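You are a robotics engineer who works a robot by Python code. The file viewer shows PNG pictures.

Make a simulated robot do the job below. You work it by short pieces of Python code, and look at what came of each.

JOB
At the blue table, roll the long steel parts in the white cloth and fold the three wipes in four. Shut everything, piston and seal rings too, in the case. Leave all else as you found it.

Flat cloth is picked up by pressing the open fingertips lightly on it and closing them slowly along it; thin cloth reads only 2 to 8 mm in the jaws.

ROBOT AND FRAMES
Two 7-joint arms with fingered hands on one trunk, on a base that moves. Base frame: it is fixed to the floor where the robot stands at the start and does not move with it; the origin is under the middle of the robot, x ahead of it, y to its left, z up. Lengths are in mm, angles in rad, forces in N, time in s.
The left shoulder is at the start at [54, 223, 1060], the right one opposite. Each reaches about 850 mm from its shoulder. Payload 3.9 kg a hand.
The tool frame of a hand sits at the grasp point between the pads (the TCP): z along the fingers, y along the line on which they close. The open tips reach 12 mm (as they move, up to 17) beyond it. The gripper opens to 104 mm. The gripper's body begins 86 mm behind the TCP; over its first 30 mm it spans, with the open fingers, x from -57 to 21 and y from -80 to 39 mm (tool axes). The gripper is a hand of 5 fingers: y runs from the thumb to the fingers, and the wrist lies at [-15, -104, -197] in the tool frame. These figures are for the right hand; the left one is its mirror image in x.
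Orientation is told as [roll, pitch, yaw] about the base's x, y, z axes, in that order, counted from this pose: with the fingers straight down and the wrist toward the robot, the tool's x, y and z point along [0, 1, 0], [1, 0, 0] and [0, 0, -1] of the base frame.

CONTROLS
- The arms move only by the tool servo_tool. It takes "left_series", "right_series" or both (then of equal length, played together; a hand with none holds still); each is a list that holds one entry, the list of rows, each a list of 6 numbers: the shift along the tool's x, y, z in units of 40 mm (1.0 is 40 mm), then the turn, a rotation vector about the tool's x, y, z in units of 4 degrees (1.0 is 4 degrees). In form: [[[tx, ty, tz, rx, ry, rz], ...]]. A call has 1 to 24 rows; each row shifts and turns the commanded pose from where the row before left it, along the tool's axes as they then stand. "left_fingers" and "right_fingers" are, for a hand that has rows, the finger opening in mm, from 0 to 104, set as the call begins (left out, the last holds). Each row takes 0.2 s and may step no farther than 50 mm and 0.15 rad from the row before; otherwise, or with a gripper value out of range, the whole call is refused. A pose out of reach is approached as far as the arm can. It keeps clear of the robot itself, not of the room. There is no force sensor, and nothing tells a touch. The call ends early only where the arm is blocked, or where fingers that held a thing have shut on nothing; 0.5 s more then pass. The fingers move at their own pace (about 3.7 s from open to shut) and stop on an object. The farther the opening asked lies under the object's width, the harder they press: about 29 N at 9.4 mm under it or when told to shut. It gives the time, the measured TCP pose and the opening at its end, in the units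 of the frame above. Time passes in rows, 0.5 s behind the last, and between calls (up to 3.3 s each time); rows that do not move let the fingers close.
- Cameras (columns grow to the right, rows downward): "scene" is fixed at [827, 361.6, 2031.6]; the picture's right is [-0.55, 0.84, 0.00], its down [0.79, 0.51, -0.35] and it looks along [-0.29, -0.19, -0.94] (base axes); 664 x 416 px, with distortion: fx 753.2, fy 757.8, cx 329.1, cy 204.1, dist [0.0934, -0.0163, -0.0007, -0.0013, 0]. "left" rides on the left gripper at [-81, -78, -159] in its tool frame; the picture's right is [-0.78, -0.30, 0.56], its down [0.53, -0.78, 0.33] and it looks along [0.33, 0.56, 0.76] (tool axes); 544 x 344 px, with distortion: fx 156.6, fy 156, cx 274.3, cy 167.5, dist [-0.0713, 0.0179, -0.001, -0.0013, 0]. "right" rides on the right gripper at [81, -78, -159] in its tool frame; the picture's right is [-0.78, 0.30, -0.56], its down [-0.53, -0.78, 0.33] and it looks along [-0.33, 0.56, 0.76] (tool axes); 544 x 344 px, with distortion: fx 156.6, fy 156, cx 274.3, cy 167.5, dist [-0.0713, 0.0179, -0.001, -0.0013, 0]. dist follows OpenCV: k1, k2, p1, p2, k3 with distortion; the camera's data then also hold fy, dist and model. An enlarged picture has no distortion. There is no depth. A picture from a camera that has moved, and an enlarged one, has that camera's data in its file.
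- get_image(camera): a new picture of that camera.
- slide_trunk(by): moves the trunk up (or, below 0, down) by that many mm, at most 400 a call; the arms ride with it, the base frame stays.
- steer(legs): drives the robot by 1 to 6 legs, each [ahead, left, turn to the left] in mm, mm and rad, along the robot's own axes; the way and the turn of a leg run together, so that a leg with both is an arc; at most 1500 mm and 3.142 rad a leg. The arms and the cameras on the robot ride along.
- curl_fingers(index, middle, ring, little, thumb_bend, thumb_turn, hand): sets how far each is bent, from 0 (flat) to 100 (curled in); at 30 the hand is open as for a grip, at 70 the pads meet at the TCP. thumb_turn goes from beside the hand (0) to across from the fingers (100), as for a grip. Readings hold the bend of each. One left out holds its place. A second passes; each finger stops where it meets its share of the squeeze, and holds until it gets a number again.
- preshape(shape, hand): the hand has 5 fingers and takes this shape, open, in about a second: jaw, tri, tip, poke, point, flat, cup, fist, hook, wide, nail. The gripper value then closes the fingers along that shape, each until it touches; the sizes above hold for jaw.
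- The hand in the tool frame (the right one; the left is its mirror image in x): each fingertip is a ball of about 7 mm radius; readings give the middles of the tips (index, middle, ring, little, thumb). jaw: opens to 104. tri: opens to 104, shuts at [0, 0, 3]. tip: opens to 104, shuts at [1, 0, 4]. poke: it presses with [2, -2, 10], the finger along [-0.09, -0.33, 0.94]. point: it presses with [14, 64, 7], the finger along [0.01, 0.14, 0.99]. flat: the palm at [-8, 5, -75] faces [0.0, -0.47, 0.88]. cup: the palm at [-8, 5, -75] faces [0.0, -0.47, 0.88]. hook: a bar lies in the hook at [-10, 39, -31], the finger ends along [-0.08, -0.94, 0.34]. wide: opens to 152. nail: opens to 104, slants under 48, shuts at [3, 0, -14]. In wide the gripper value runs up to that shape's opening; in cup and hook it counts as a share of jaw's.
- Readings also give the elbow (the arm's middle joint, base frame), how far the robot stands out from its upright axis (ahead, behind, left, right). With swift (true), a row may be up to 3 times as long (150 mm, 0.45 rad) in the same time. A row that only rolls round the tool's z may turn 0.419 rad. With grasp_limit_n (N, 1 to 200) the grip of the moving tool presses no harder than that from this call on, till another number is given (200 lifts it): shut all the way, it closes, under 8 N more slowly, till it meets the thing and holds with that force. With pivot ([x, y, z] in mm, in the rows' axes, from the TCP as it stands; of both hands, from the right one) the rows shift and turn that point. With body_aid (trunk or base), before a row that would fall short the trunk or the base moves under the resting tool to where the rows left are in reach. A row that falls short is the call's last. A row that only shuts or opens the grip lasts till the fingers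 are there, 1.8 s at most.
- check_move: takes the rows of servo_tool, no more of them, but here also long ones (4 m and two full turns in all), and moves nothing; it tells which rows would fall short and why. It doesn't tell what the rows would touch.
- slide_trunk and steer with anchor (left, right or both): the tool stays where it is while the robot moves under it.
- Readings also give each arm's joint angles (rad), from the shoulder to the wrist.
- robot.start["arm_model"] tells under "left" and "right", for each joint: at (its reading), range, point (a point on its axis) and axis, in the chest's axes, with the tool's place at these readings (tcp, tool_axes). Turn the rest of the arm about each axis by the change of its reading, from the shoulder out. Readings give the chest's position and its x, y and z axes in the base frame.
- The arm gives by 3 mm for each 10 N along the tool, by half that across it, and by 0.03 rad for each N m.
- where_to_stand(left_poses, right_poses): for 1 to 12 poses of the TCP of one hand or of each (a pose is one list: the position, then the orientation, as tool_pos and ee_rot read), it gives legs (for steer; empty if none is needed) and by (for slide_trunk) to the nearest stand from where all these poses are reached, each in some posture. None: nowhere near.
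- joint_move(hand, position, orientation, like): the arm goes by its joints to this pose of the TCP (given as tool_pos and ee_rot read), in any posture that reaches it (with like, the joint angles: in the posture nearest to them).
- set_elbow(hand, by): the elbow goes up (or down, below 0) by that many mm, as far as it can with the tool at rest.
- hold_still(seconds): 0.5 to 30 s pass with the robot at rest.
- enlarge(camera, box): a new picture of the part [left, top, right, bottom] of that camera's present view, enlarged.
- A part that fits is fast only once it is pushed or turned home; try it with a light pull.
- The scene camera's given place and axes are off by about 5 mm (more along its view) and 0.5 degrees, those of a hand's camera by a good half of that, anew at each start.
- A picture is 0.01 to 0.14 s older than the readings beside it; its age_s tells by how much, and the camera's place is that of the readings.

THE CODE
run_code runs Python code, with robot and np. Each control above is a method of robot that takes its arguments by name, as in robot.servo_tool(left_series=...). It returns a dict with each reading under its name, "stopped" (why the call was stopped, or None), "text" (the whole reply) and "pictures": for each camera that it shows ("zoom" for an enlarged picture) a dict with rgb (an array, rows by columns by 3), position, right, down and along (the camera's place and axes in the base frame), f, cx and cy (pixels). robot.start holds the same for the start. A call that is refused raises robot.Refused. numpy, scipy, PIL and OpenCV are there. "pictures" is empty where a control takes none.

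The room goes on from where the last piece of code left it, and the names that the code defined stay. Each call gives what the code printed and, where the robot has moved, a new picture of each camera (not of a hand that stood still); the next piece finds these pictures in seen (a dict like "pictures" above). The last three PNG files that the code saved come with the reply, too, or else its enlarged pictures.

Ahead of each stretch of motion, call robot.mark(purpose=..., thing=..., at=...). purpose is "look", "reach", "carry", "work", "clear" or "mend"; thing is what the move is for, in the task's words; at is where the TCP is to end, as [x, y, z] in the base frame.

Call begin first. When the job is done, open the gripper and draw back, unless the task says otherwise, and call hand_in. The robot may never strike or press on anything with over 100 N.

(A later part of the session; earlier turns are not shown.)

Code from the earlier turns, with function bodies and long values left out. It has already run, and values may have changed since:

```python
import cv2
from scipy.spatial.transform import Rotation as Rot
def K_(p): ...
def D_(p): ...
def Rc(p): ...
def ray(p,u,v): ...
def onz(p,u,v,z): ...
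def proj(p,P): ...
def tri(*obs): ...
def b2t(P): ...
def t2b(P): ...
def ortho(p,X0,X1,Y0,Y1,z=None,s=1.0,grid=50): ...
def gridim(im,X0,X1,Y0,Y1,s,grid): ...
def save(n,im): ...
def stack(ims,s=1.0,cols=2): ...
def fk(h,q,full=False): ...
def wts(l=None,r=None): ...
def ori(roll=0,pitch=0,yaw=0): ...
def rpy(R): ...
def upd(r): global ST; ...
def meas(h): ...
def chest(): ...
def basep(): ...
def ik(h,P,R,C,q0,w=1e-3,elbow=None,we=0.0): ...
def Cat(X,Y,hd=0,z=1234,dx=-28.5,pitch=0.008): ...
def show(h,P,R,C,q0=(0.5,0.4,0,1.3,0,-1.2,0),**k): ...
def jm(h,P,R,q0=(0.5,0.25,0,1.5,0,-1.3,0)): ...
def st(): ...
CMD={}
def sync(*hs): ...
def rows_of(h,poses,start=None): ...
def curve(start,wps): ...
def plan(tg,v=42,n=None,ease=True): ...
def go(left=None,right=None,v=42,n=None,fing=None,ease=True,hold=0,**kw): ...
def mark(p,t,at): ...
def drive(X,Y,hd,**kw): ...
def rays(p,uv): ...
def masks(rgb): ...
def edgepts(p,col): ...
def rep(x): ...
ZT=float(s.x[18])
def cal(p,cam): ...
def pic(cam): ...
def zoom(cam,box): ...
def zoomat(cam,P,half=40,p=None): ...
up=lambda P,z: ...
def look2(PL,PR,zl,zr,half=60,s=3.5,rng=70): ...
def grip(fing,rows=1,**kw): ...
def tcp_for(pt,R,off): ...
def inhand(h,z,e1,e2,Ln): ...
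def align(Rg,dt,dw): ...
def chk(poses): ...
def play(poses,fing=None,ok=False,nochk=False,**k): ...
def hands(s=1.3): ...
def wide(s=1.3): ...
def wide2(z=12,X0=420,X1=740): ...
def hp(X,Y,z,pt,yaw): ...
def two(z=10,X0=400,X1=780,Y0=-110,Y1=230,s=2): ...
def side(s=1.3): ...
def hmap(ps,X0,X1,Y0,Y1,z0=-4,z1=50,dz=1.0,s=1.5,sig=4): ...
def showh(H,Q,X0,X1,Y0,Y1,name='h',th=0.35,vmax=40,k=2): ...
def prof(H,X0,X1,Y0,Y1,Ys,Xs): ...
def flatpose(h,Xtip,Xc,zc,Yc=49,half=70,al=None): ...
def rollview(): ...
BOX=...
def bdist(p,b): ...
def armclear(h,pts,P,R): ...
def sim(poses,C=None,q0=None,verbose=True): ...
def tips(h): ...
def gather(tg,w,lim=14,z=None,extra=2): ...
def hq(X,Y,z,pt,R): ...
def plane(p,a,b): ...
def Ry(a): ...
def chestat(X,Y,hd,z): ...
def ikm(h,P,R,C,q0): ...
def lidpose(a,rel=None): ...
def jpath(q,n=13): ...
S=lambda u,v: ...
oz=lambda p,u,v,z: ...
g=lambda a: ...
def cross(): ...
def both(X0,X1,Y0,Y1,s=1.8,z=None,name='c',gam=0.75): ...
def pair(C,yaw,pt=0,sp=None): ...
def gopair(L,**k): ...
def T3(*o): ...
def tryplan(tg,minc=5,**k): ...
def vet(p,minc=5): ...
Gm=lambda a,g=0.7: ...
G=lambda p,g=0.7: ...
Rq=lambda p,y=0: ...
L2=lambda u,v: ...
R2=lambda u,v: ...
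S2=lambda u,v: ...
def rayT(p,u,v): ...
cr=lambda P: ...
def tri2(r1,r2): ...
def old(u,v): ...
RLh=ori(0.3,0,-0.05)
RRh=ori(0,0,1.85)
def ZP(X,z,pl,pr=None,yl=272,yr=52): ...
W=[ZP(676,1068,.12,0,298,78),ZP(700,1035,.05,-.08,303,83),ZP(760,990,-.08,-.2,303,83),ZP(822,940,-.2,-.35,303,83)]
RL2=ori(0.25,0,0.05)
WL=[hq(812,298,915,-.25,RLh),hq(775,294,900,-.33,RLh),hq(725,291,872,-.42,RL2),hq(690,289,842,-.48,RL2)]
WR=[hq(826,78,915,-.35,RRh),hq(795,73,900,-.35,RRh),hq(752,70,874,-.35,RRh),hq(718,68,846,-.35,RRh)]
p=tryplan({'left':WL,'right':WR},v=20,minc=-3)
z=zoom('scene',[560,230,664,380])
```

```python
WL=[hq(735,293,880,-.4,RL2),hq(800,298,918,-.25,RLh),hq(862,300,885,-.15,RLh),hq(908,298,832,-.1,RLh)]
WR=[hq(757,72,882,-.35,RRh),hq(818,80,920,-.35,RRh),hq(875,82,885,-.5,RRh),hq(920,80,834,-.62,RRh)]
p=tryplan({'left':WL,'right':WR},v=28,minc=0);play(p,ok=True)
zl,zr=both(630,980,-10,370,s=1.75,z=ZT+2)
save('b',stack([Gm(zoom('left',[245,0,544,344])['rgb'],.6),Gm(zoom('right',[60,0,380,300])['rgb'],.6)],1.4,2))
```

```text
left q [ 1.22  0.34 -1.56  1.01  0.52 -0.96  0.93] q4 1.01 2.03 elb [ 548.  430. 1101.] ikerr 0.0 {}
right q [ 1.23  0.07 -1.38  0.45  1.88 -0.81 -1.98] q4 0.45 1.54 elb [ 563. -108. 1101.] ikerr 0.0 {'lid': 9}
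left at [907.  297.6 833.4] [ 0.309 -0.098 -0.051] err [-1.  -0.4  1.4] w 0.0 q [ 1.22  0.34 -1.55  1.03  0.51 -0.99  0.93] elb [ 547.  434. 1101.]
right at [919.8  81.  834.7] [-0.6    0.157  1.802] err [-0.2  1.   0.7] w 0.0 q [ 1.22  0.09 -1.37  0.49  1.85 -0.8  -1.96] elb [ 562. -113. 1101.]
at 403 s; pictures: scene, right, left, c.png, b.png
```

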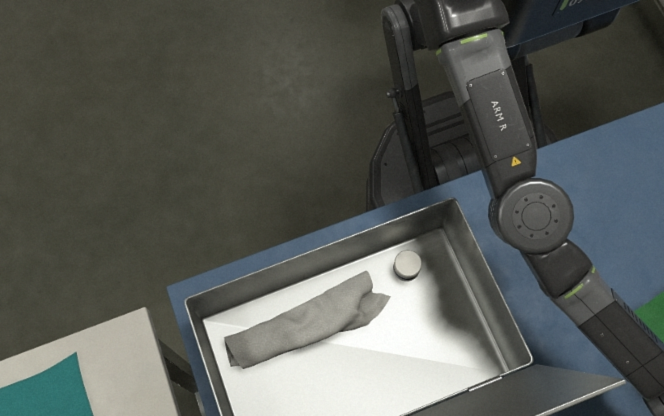

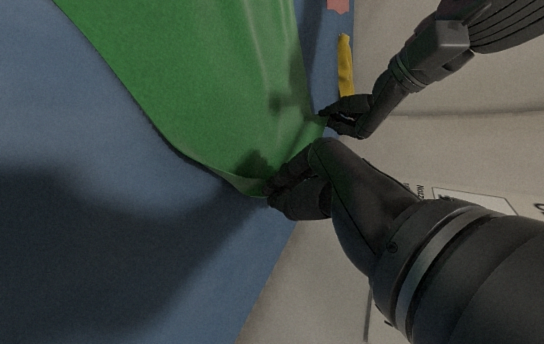

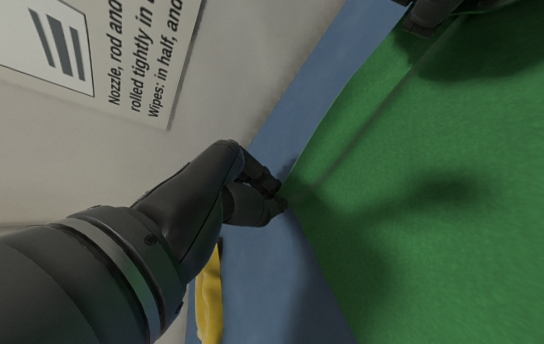

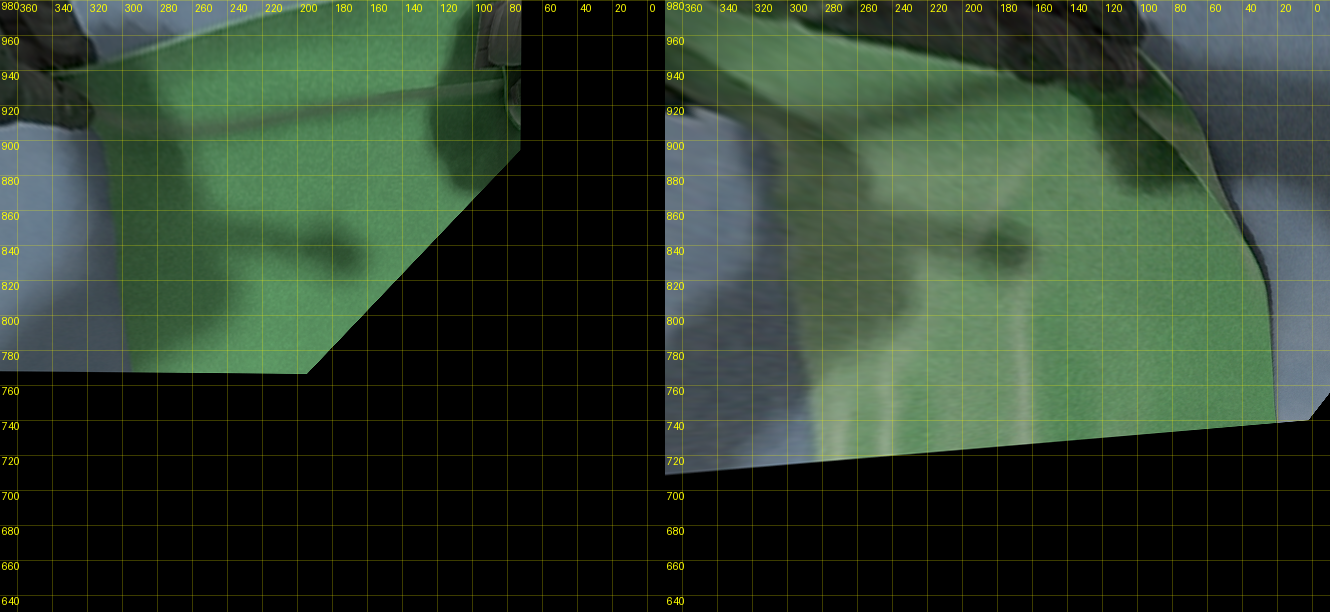

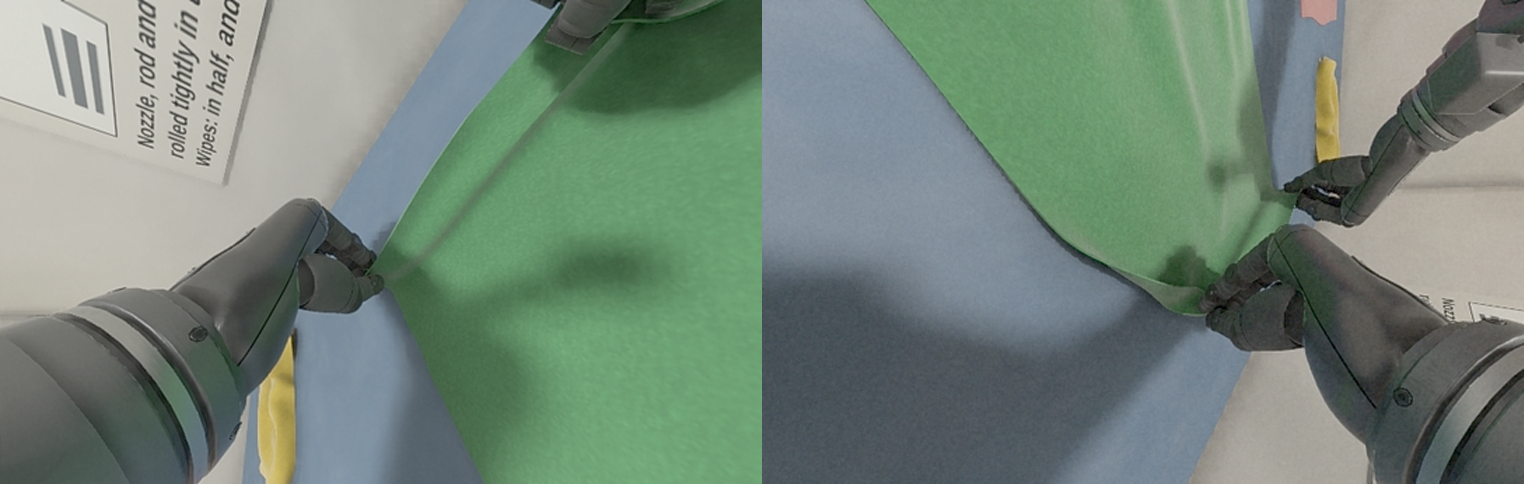

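```python
play({'right':[hq(920,79,830,-.62,RRh)]},fing={'right':30},ok=True)
WR=[hq(921,60,827,-.62,RRh),hq(922,35,828,-.62,RRh),hq(915,25,860,-.55,ori(0,0,1.6)),hq(895,45,895,-.3,ori(0,0,.7)),hq(890,55,890,0,ori(0,0,0))]
p=tryplan({'right':WR},v=36,minc=-25)
print([np.round(q[0]) for q in p['right']][:6])
```

```text
right at [919.7  79.5 831.1] [-0.6    0.162  1.8  ] err [-0.3  0.5  1.1] w 29.7 q [ 1.22  0.08 -1.37  0.47  1.85 -0.8  -1.96] elb [ 562. -112. 1100.]
right q [ 1.25  0.24 -1.37  1.06  0.72 -1.09  0.94] q4 0.46 1.22 elb [ 563. -164. 1110.] ikerr 0.0 {'lid': -25, 'caseL': 60, 'caseF': 60}
[array([921.,  57., 827.]), array([922.,  32., 830.]), array([919.,  27., 844.]), array([915.,  25., 859.]), array([913.,  25., 866.]), array([910.,  27., 872.])]
at 404 s; pictures: scene, right
```

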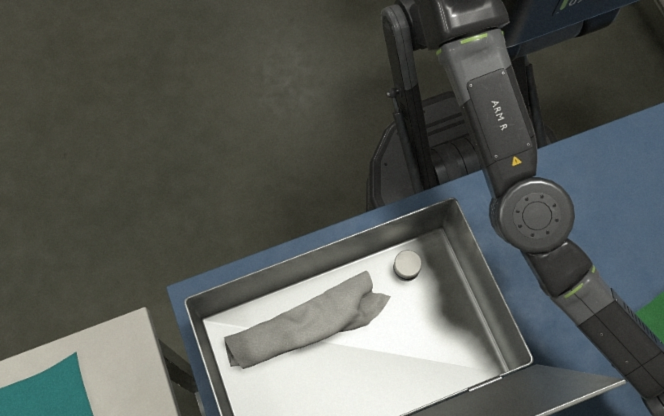

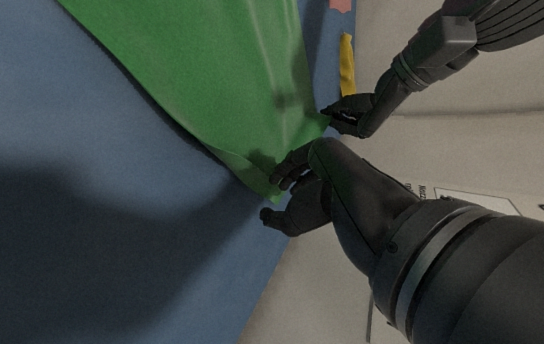

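```python
WR=[hq(915,80,858,-.55,ori(0,0,1.65)),hq(895,70,885,-.3,ori(0,0,.75)),hq(890,55,885,0,ori(0,0,0))]
p=tryplan({'right':WR},v=40,minc=3);play(p,ok=True,fing={'right':36})
zl,zr=both(630,990,-20,360,s=1.75,z=ZT+2)
save('b',stack([Gm(zoom('left',[245,0,544,344])['rgb'],.6),Gm(zoom('right',[160,100,340,260])['rgb'],.6)],1.4,2))
```

```text
right q [ 1.26  0.24 -1.39  1.06  0.72 -1.08  0.95] q4 0.55 1.17 elb [ 563. -164. 1111.] ikerr 0.0 {'lid': 10}
right at [890.2  55.  885.9] [ 0.     0.002 -0.001] err [ 0.2 -0.   0.9] w 34.8 q [ 1.33  0.25 -1.54  1.06  0.82 -1.02  1.02] elb [ 566. -166. 1133.]
at 409 s; pictures: scene, right, c.png, b.png
```

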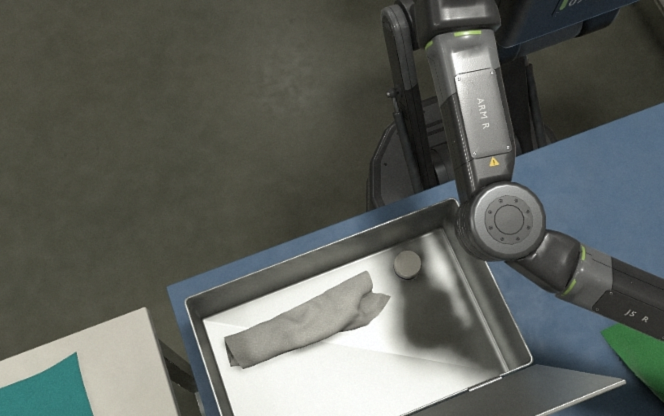

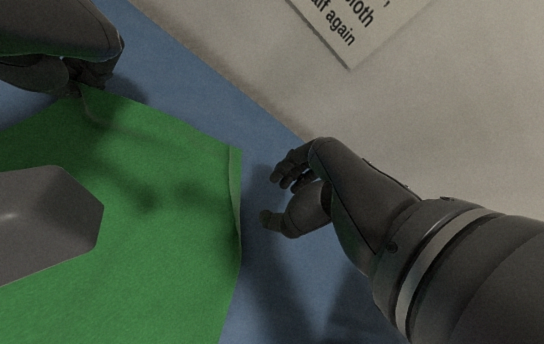

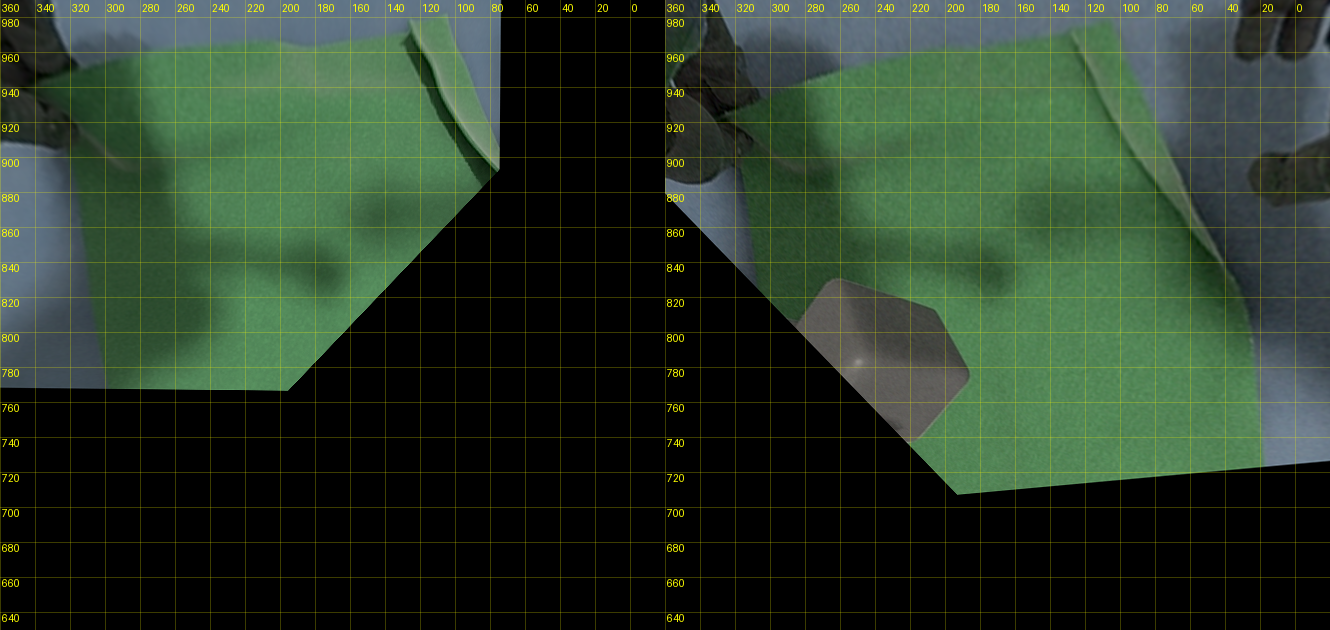

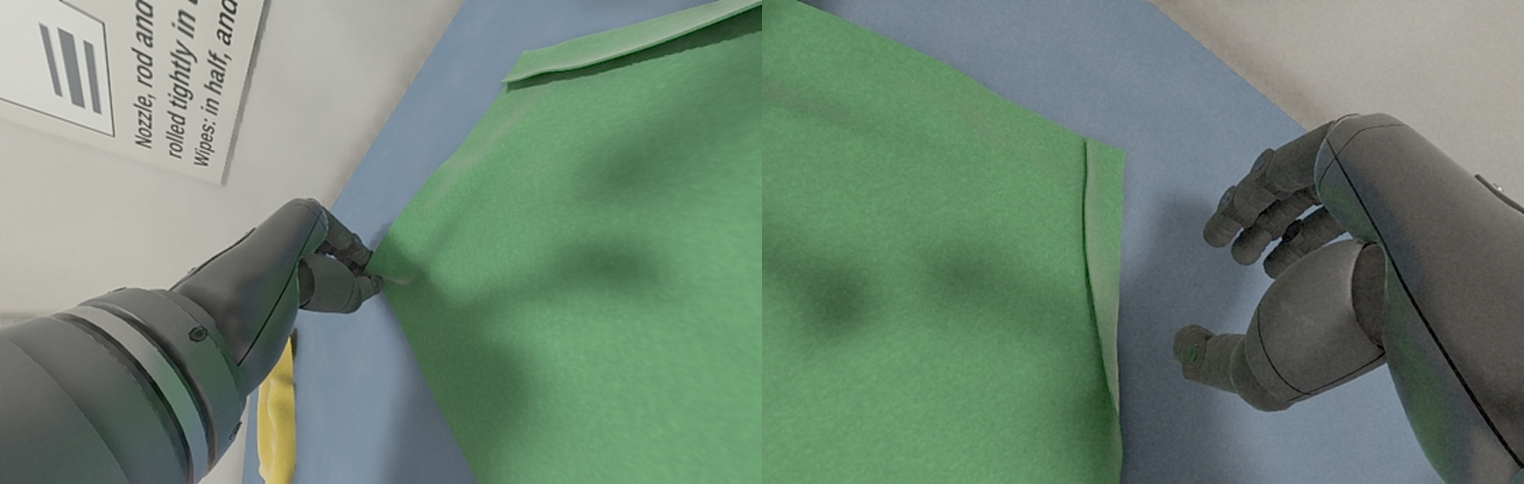

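```python
upd(robot.slide_trunk(by=-45,anchor='both'));sync();st()
Rs=ori(0,-0.3,0.15)
WR=[([925,125,850],Rs),([935,146,822],Rs),([937,140,815.2],Rs)]
p=tryplan({'right':WR},v=30,minc=3)
p2=[([937+0.05*s,140-s,815.2],Rs) for s in (8,20,34,48,62,76,90,104)]+[([942,28,825],Rs),([935,28,850],Rs)]
vet({'right':p['right']+p2},3)
Pl,Rl=meas('left');print('lcam',(Pl+Rl@[-81,-78,-159]).round(),'rcam',(np.array([935,146,822])+Rs@[81,-78,-159]).round(),'rwrist',(np.array([935,146,822])+Rs@[-15,-104,-197]).round(),'lwrist',(Pl+Rl@[15,-104,-197]).round())
```

```text
left [907.1 298.5 832.8] [ 0.307 -0.1   -0.053] w 0.0 q [ 1.32  0.41 -1.55  1.18  0.56 -1.08  0.92] elb [ 555.  454. 1078.]
right [890.   55.  886.2] [ 0.     0.    -0.001] w 34.8 q [ 1.43  0.3  -1.52  1.18  0.86 -1.12  1.03] elb [ 576. -180. 1110.]
base [235.561 117.59   -0.001] chest [ 224.  119. 1168.] out [710.0, 380.0, 400.0, 370.0] t 410.6 stopped None
right q [ 1.27  0.05 -1.6   0.84  0.43 -0.71  1.21] q4 0.84 1.16 elb [ 573. -101. 1055.] ikerr 0.0 {'table': 62, 'lid': 42, 'caseL': 42}
right q [ 1.33  0.38 -1.6   1.16  0.52 -0.71  1.14] q4 0.84 1.16 elb [ 563. -209. 1079.] ikerr 0.0 {'table': 62, 'lid': 15, 'caseL': 36, 'caseF': 48}
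lcam [810. 178. 951.] rcam [803. 208. 951.] rwrist [781. 108. 979.] lwrist [ 782.  260. 1014.]
at 411 s; pictures: scene
```

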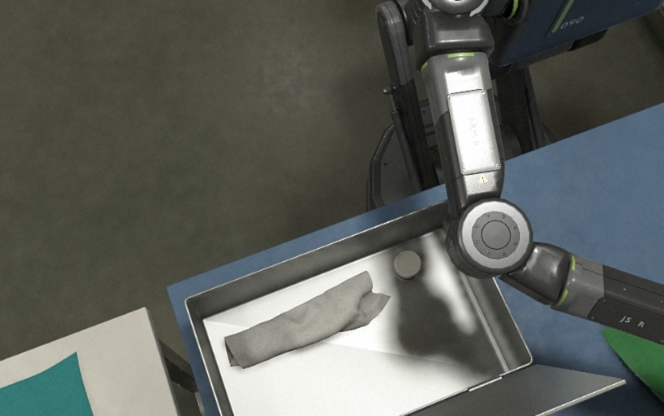

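```python
def gap(p):
    n=max(len(v) for v in p.values());m=999
    for i in range(n):
        g={h:(p[h][min(i,len(p[h])-1)] if h in p else CMD[h]) for h in('left','right')};S={}
        for h,sg in(('left',1),('right',-1)):
            P,R=g[h];P=np.array(P,float)
            S[h]=[(P+R@np.array(o),r) for o,r in [((-sg*81,-78,-159),18),((-sg*35,-90,-178),10),((sg*15,-104,-197),52),((sg*15,-65,-145),38),((sg*17,-20,-95),42),((sg*14,15,-60),36),((sg*10,5,-15),24)]]
        m=min(m,min(np.linalg.norm(a-b)-ra-rb for a,ra in S['left'] for b,rb in S['right']))
    return round(m)
_vet=vet
def vet(p,minc=5):
    g=gap(p);print('gap',g)
    if g<3: raise RuntimeError('hands close')
    return _vet(p,minc)
Rs=Rot.from_euler('y',-0.3).as_matrix()@ori(0,0,0.45);RLo=ori(-0.12,-0.08,-0.3)
WR=[([915,100,865],Rot.from_euler('y',-0.2).as_matrix()@ori(0,0,0.3)),([935,146,828],Rs),([937,142,816],Rs)]
p=plan({'right':WR},v=26)['right']
pl=plan({'left':[([908,300,828],RLo)]},v=40)['left']
p2=[([937+0.05*s,142-s,815.5],Rs) for s in (8,20,34,48,62,76,90,102)]+[([942,34,826],Rs),([930,40,855],Rot.from_euler('y',-0.2).as_matrix()@ori(0,0,0.36))]
pp={'right':p+p2,'left':pl};vet(pp,3)
play(pp,fing={'right':8},ok=True)
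zl,zr=both(730,1010,-20,360,s=1.75,z=ZT+2)
save('b',stack([Gm(zoom('left',[245,0,544,344])['rgb'],.6),Gm(zoom('right',[130,70,340,280])['rgb'],.6)],1.4,2))
```

```text
gap 55
right q [ 1.4   0.35 -1.63  1.08  0.88 -0.66  0.7 ] q4 0.82 1.18 elb [ 571. -198. 1096.] ikerr 0.0 {'table': 65, 'lid': 5, 'caseL': 43, 'caseF': 45}
left q [ 1.24  0.55 -1.37  1.06  1.24 -0.68  0.25] q4 1.06 1.19 elb [ 533.  495. 1065.] ikerr 0.0 {}
right at [929.6  39.8 854.4] [-0.068 -0.185  0.366] err [-0.4 -0.2 -0.6] w 8.9 q [ 1.39  0.35 -1.61  1.09  0.87 -0.67  0.69] elb [ 568. -200. 1095.]
left at [907.7 299.8 827.3] [-0.119 -0.077 -0.298] err [-0.3 -0.2 -0.7] w 0.0 q [ 1.25  0.55 -1.38  1.07  1.23 -0.69  0.27] elb [ 532.  498. 1066.]
at 416 s; pictures: scene, right, left, c.png, b.png
```

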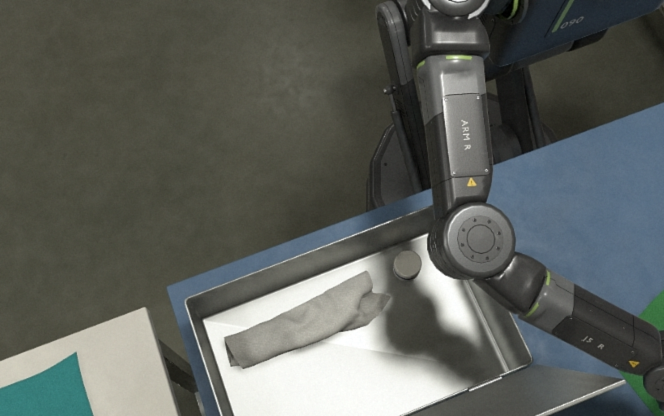

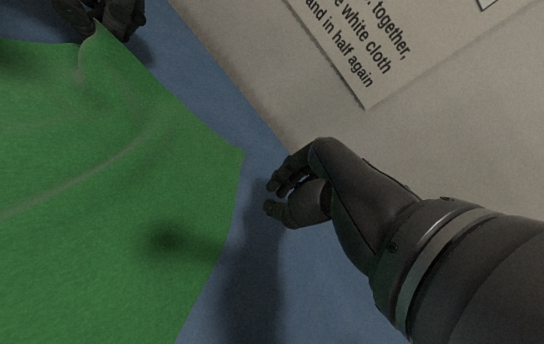

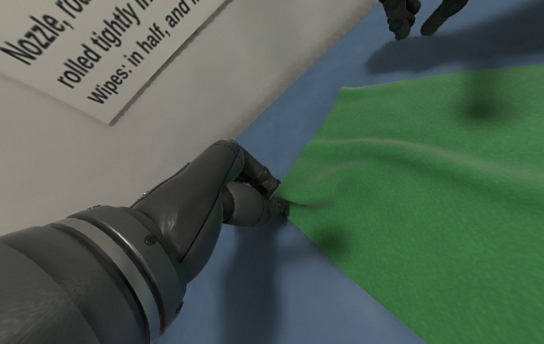

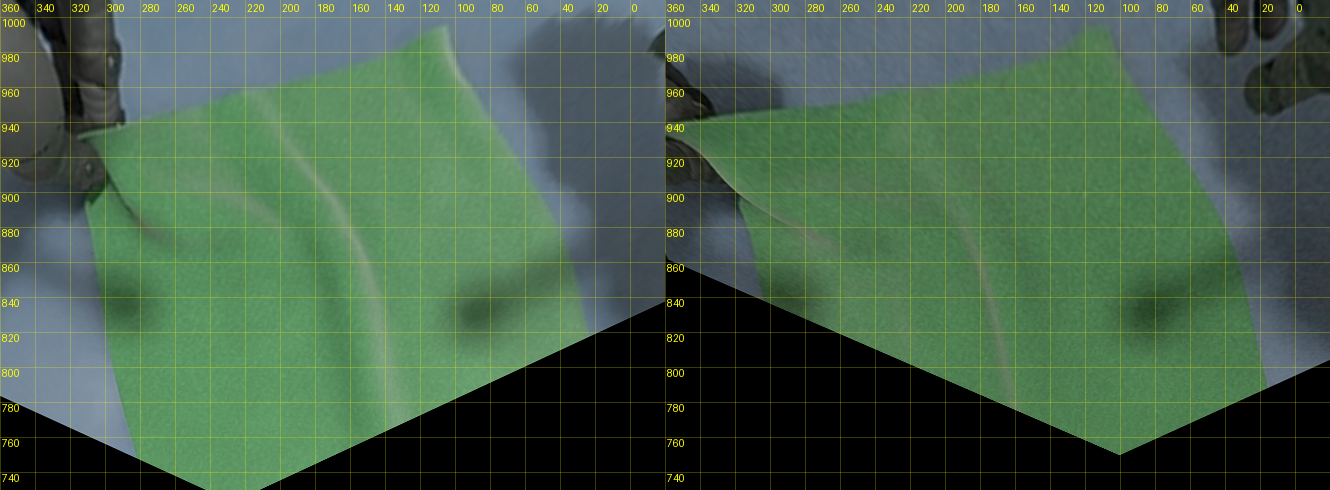

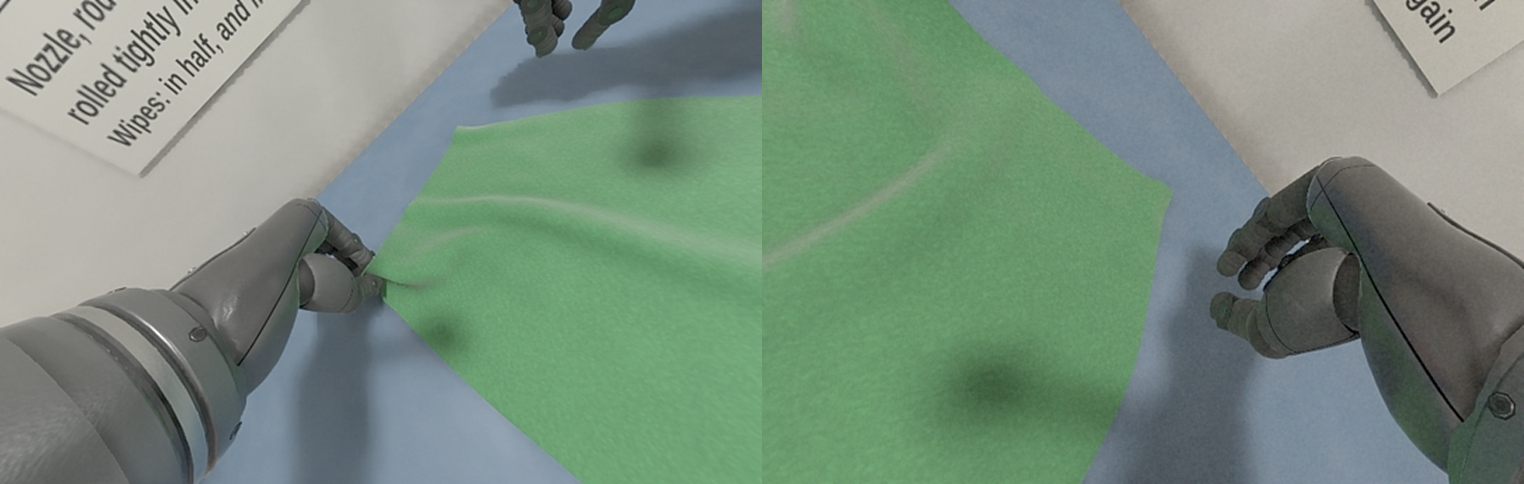

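```python
zr=zoom('right',[205,125,275,215]);zl=zoom('left',[320,65,420,115]);zr2=zoom('right',[160,200,260,344])
save('a',stack([Gm(zr['rgb'],.6),Gm(zl['rgb'],.6)],1.4,2));save('b',cv2.resize(Gm(zr2['rgb'],.6),None,fx=1.6,fy=1.6))
z=zoom('scene',[560,260,664,416]);save('c',ortho(G(z),640,900,-60,200,z=ZT+1,s=2.5,grid=20))
```

```text
at 416 s; pictures: a.png, b.png, c.png
```

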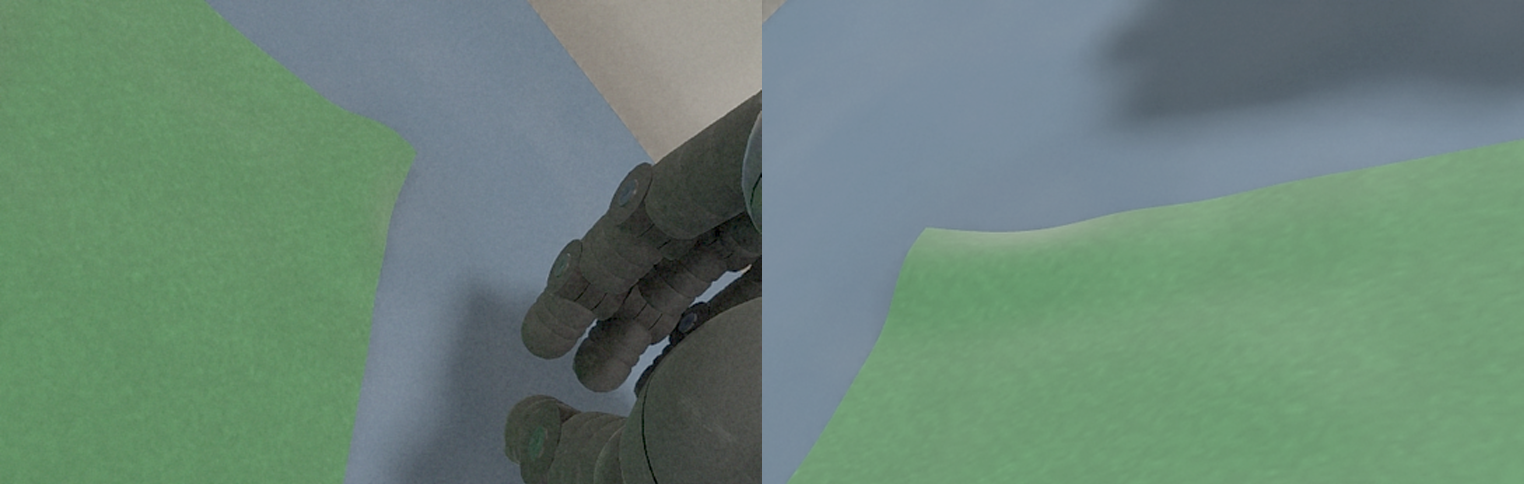

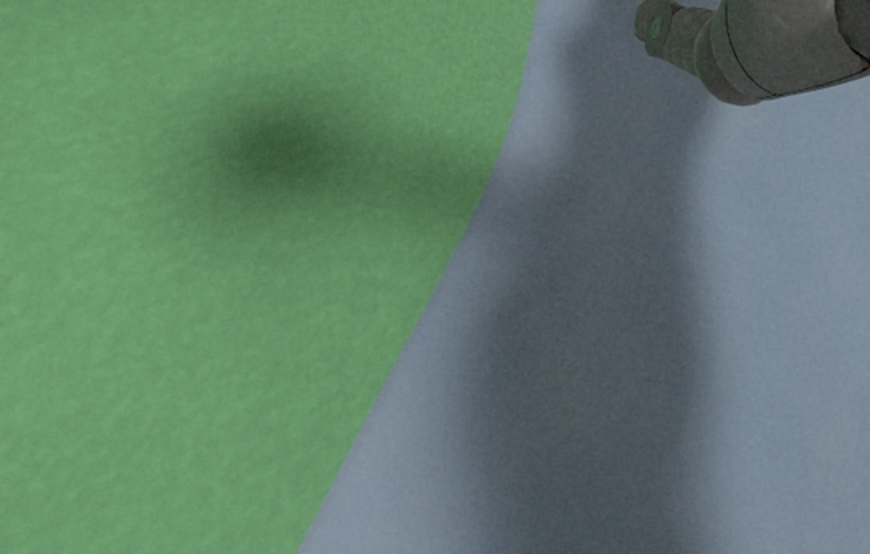

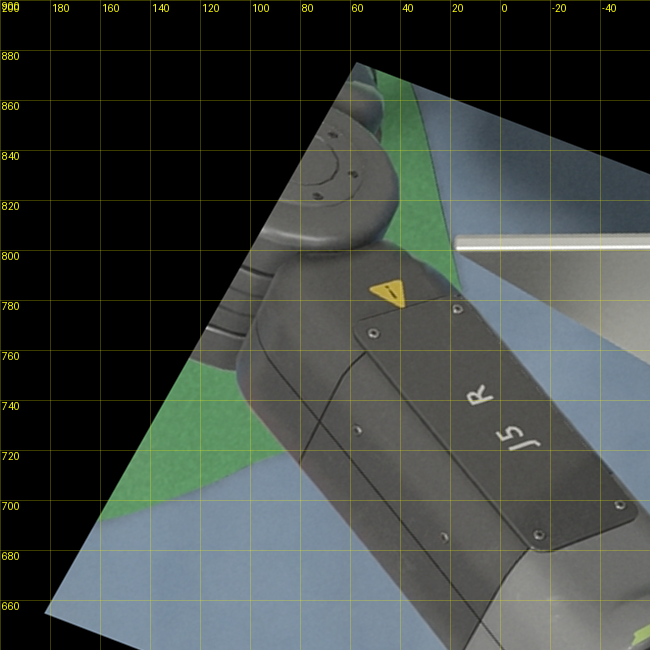

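```python
drive(270,117.6,0,anchor='left')
Rc_=ori(0,0,0.36)
GR=np.array([950,122,809.8])
p=tryplan({'right':[(GR+[-4,-20,42],ori(0,-.05,.36)),(GR+[0,0,16],Rc_)]},v=30)
play(p,fing={'right':36},ok=True)
print(tips('right'))
zl,zr=both(800,1030,20,360,s=1.9,z=ZT+1)
```

```text
left [906.5 300.4 828.2] [-0.119 -0.079 -0.298] w 0.0 q [ 1.24  0.66 -1.42  1.28  1.12 -0.69  0.46] elb [ 547.  528. 1069.]
right [963.3  39.9 855.3] [-0.07  -0.185  0.366] w 8.9 q [ 1.39  0.36 -1.6   1.09  0.87 -0.67  0.69] elb [ 602. -200. 1094.]
base [272.1   118.681   0.003] chest [ 259.  119. 1167.] out [740.0, 380.0, 480.0, 390.0] t 416.9 stopped None
gap 73
right q [ 1.36  0.05 -1.56  0.72  1.12 -0.78  0.47] q4 0.72 1.08 elb [ 616. -102. 1084.] ikerr 0.0 {'lid': -2, 'caseL': 69}
Traceback (most recent call last):
  File "code194", line 4, in <module>
    p=tryplan({'right':[(GR+[-4,-20,42],ori(0,-.05,.36)),(GR+[0,0,16],Rc_)]},v=30)
  File "code156", line 3, in tryplan
    return vet(p,minc)
  File "code192", line 14, in vet
    return _vet(p,minc)
  File "code156", line 12, in vet
    if min(worst.values())<minc: raise RuntimeError('tight')
                                 ^^^^^^^^^^^^^^^^^^^^^^^^^^^
RuntimeError: tight
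at 417 s; pictures: scene, right
```

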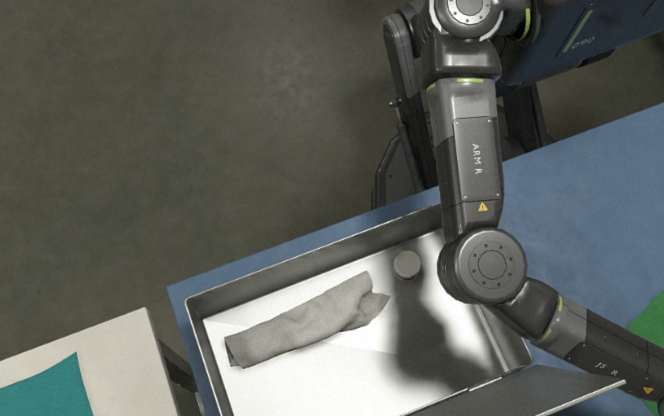

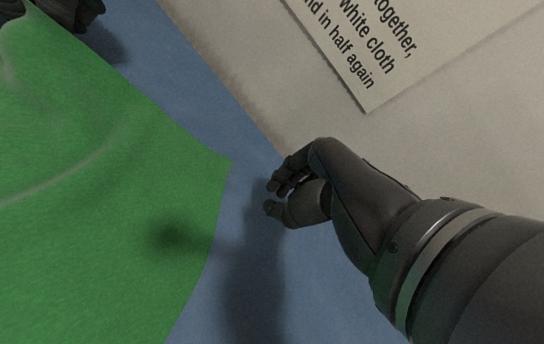

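```python
BOX.pop('lid')
for i,z0 in enumerate(range(938,1206,67)):
    BOX['lid%d'%i]=([732+(z0-938)*0.176,-585,z0],[738+(z0+67-938)*0.176,-141,z0+67])
p=tryplan({'right':[(GR+[2,-20,42],ori(0,-.05,.36)),(GR+[0,0,16],Rc_)]},v=30,minc=0)
play(p,fing={'right':36},ok=True)
print(tips('right'))
zl,zr=both(800,1030,20,360,s=1.9,z=ZT+1)
```

```text
gap 73
right q [ 1.36  0.05 -1.56  0.72  1.13 -0.78  0.47] q4 0.72 1.05 elb [ 616. -102. 1084.] ikerr 0.0 {'caseL': 69, 'lid0': 31, 'lid1': 6, 'lid2': 16, 'lid3': 53}
right at [950.5 121.8 825.5] [0.002 0.002 0.359] err [ 0.5 -0.2 -0.3] w 35.4 q [ 1.36  0.06 -1.55  0.73  1.12 -0.78  0.47] elb [ 614. -103. 1084.]
[[971.3 136.1 821.4]
 [977.8 120.7 821.7]
 [984.4 104.4 826.1]
 [991.6  91.2 837.1]
 [926.  112.9 823.3]]
at 418 s; pictures: scene, right, c.png
```

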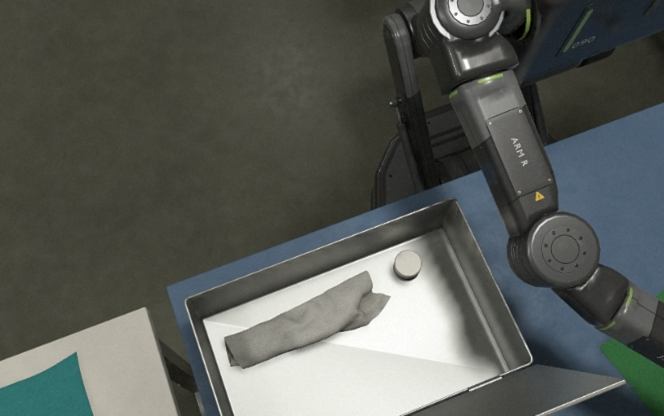

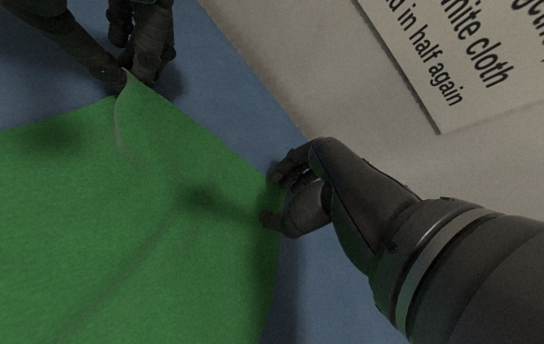

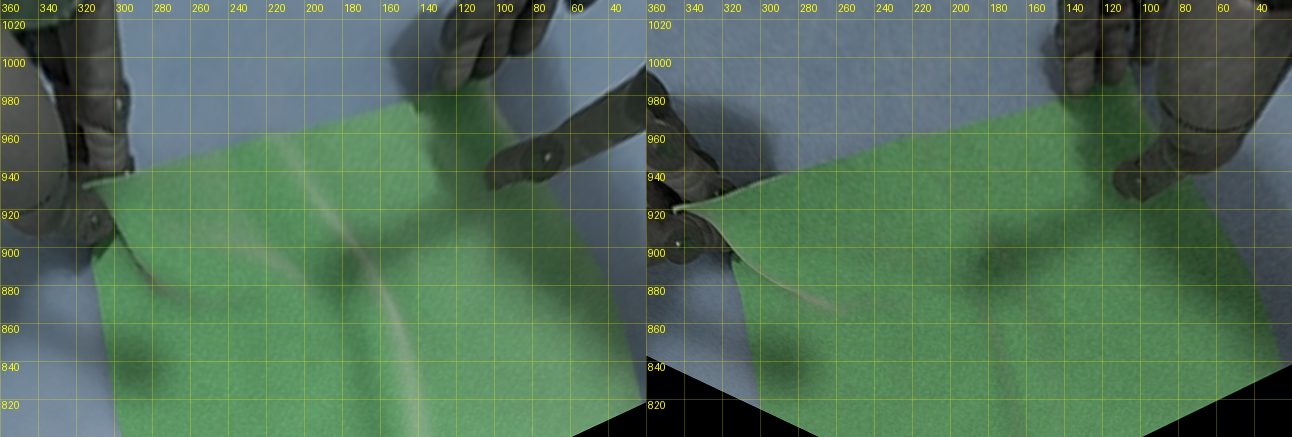

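```python
GR=np.array([950,121,809.8])
go(right=[(GR+[0,0,5],Rc_),(GR,Rc_)],v=8,ok=True)
grip({'right':0},grasp_limit_n=14,ok=True)
go(right=[(GR+[-6,-6,26],Rc_)],v=14,ok=True)
print(tips('right'))
zl,zr=both(800,1030,20,360,s=1.9,z=ZT+1);a,b=cross()
```

```text
right at [950.6 121.9 812.3] [0.002 0.    0.359] err [0.6 0.9 2.5] w 35.6 q [ 1.34  0.04 -1.54  0.69  1.11 -0.76  0.45] elb [ 612.  -98. 1076.]
right at [950.6 122.7 812.3] [ 0.003 -0.002  0.359] err [0.6 1.7 2.5] w 0.0 q [ 1.34  0.04 -1.54  0.69  1.11 -0.76  0.44] elb [ 612.  -97. 1076.]
right at [944.9 114.9 835.7] [0.    0.    0.359] err [ 0.9 -0.1 -0.1] w 0.0 q [ 1.39  0.11 -1.58  0.83  1.12 -0.8   0.52] elb [ 616. -120. 1092.]
[[944.7 121.8 831.7]
 [950.4 105.2 831.5]
 [954.4  89.  834.8]
 [962.   76.  847.7]
 [936.6 110.5 832.8]]
at 423 s; pictures: scene, right, c.png, b.png
```

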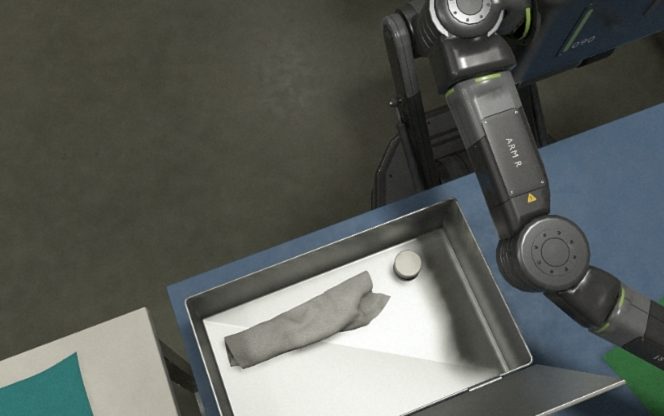

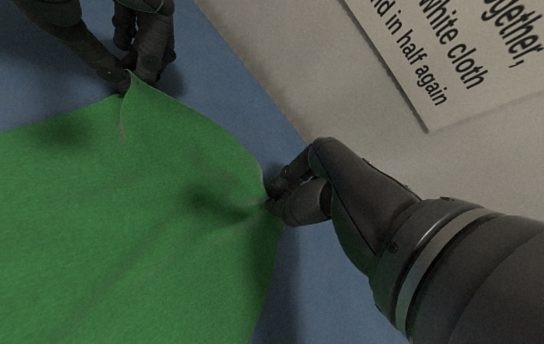

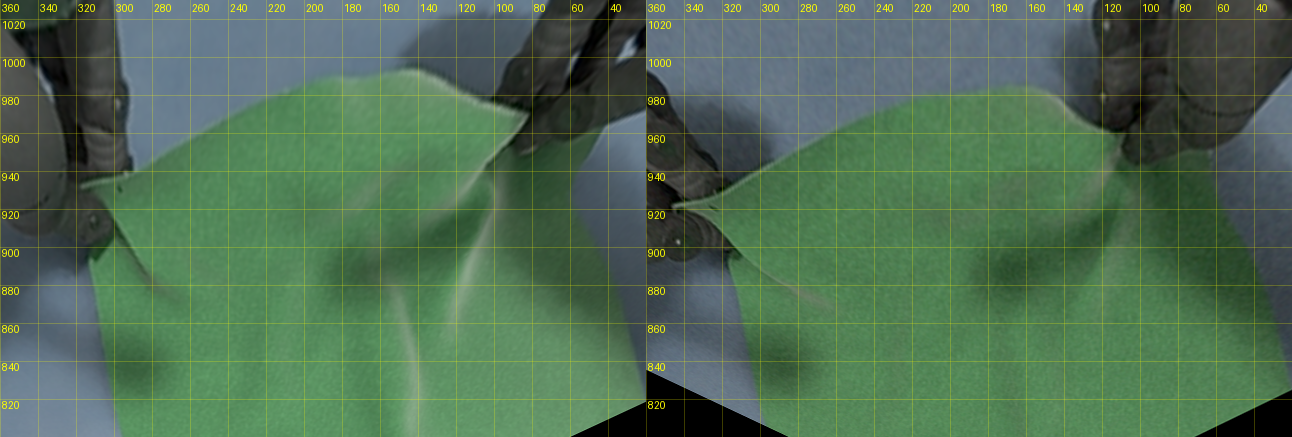

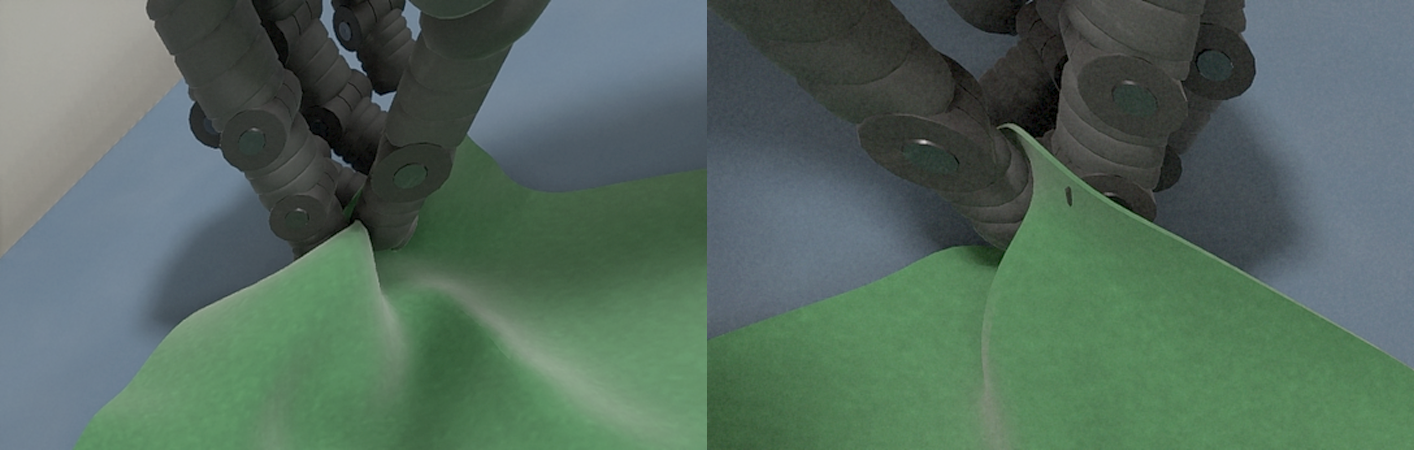

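```python
def pr2(C,yaw,pt,sp,rl=0.04):
    u=np.array([-np.sin(yaw),np.cos(yaw),0]);Rz=Rot.from_euler('z',yaw).as_matrix()
    return (np.array(C,float)+u*sp/2,Rz@ori(rl,pt,0)),(np.array(C,float)-u*sp/2,Rz@ori(0,pt,0))
W=[pr2([900,200,872],.26,-.08,214,-.02),pr2([855,188,900],.28,-.15,221),pr2([795,172,906],.28,-.2,222)]
p=tryplan({'left':[w[0] for w in W],'right':[w[1] for w in W]},v=24);play(p,ok=True)
zl,zr=both(620,900,-30,350,s=1.75,z=ZT+1)
save('b',stack([Gm(zoom('left',[245,0,544,344])['rgb'],.6),Gm(zoom('right',[0,0,320,344])['rgb'],.6)],1.4,2))
z=zoom('scene',[560,260,664,416]);save('a',ortho(G(z),640,900,-60,200,z=ZT+1,s=2.5,grid=20))
```

```text
gap 17
left q [ 1.24  0.7  -1.43  2.09  0.42 -1.68  1.56] q4 1.3 2.09 elb [ 543.  538. 1072.] ikerr 0.0 {}
right q [ 1.42  0.58 -1.6   1.81  0.6  -1.07  1.21] q4 0.84 1.81 elb [ 579. -267. 1109.] ikerr 0.0 {'lid0': 59, 'lid1': 28, 'lid2': 34, 'lid3': 55}
left at [764.1 277.8 906.6] [ 0.044 -0.206  0.278] err [-0.2 -0.9  0.6] w 0.0 q [ 1.25  0.7  -1.45  2.08  0.42 -1.68  1.57] elb [ 543.  537. 1076.]
right at [824.4  66.2 907.1] [ 0.007 -0.201  0.28 ] err [-1.3  0.9  1.1] w 0.0 q [ 1.43  0.58 -1.6   1.81  0.6  -1.06  1.22] elb [ 576. -268. 1113.]
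at 428 s; pictures: scene, right, left, c.png, b.png, a.png
```

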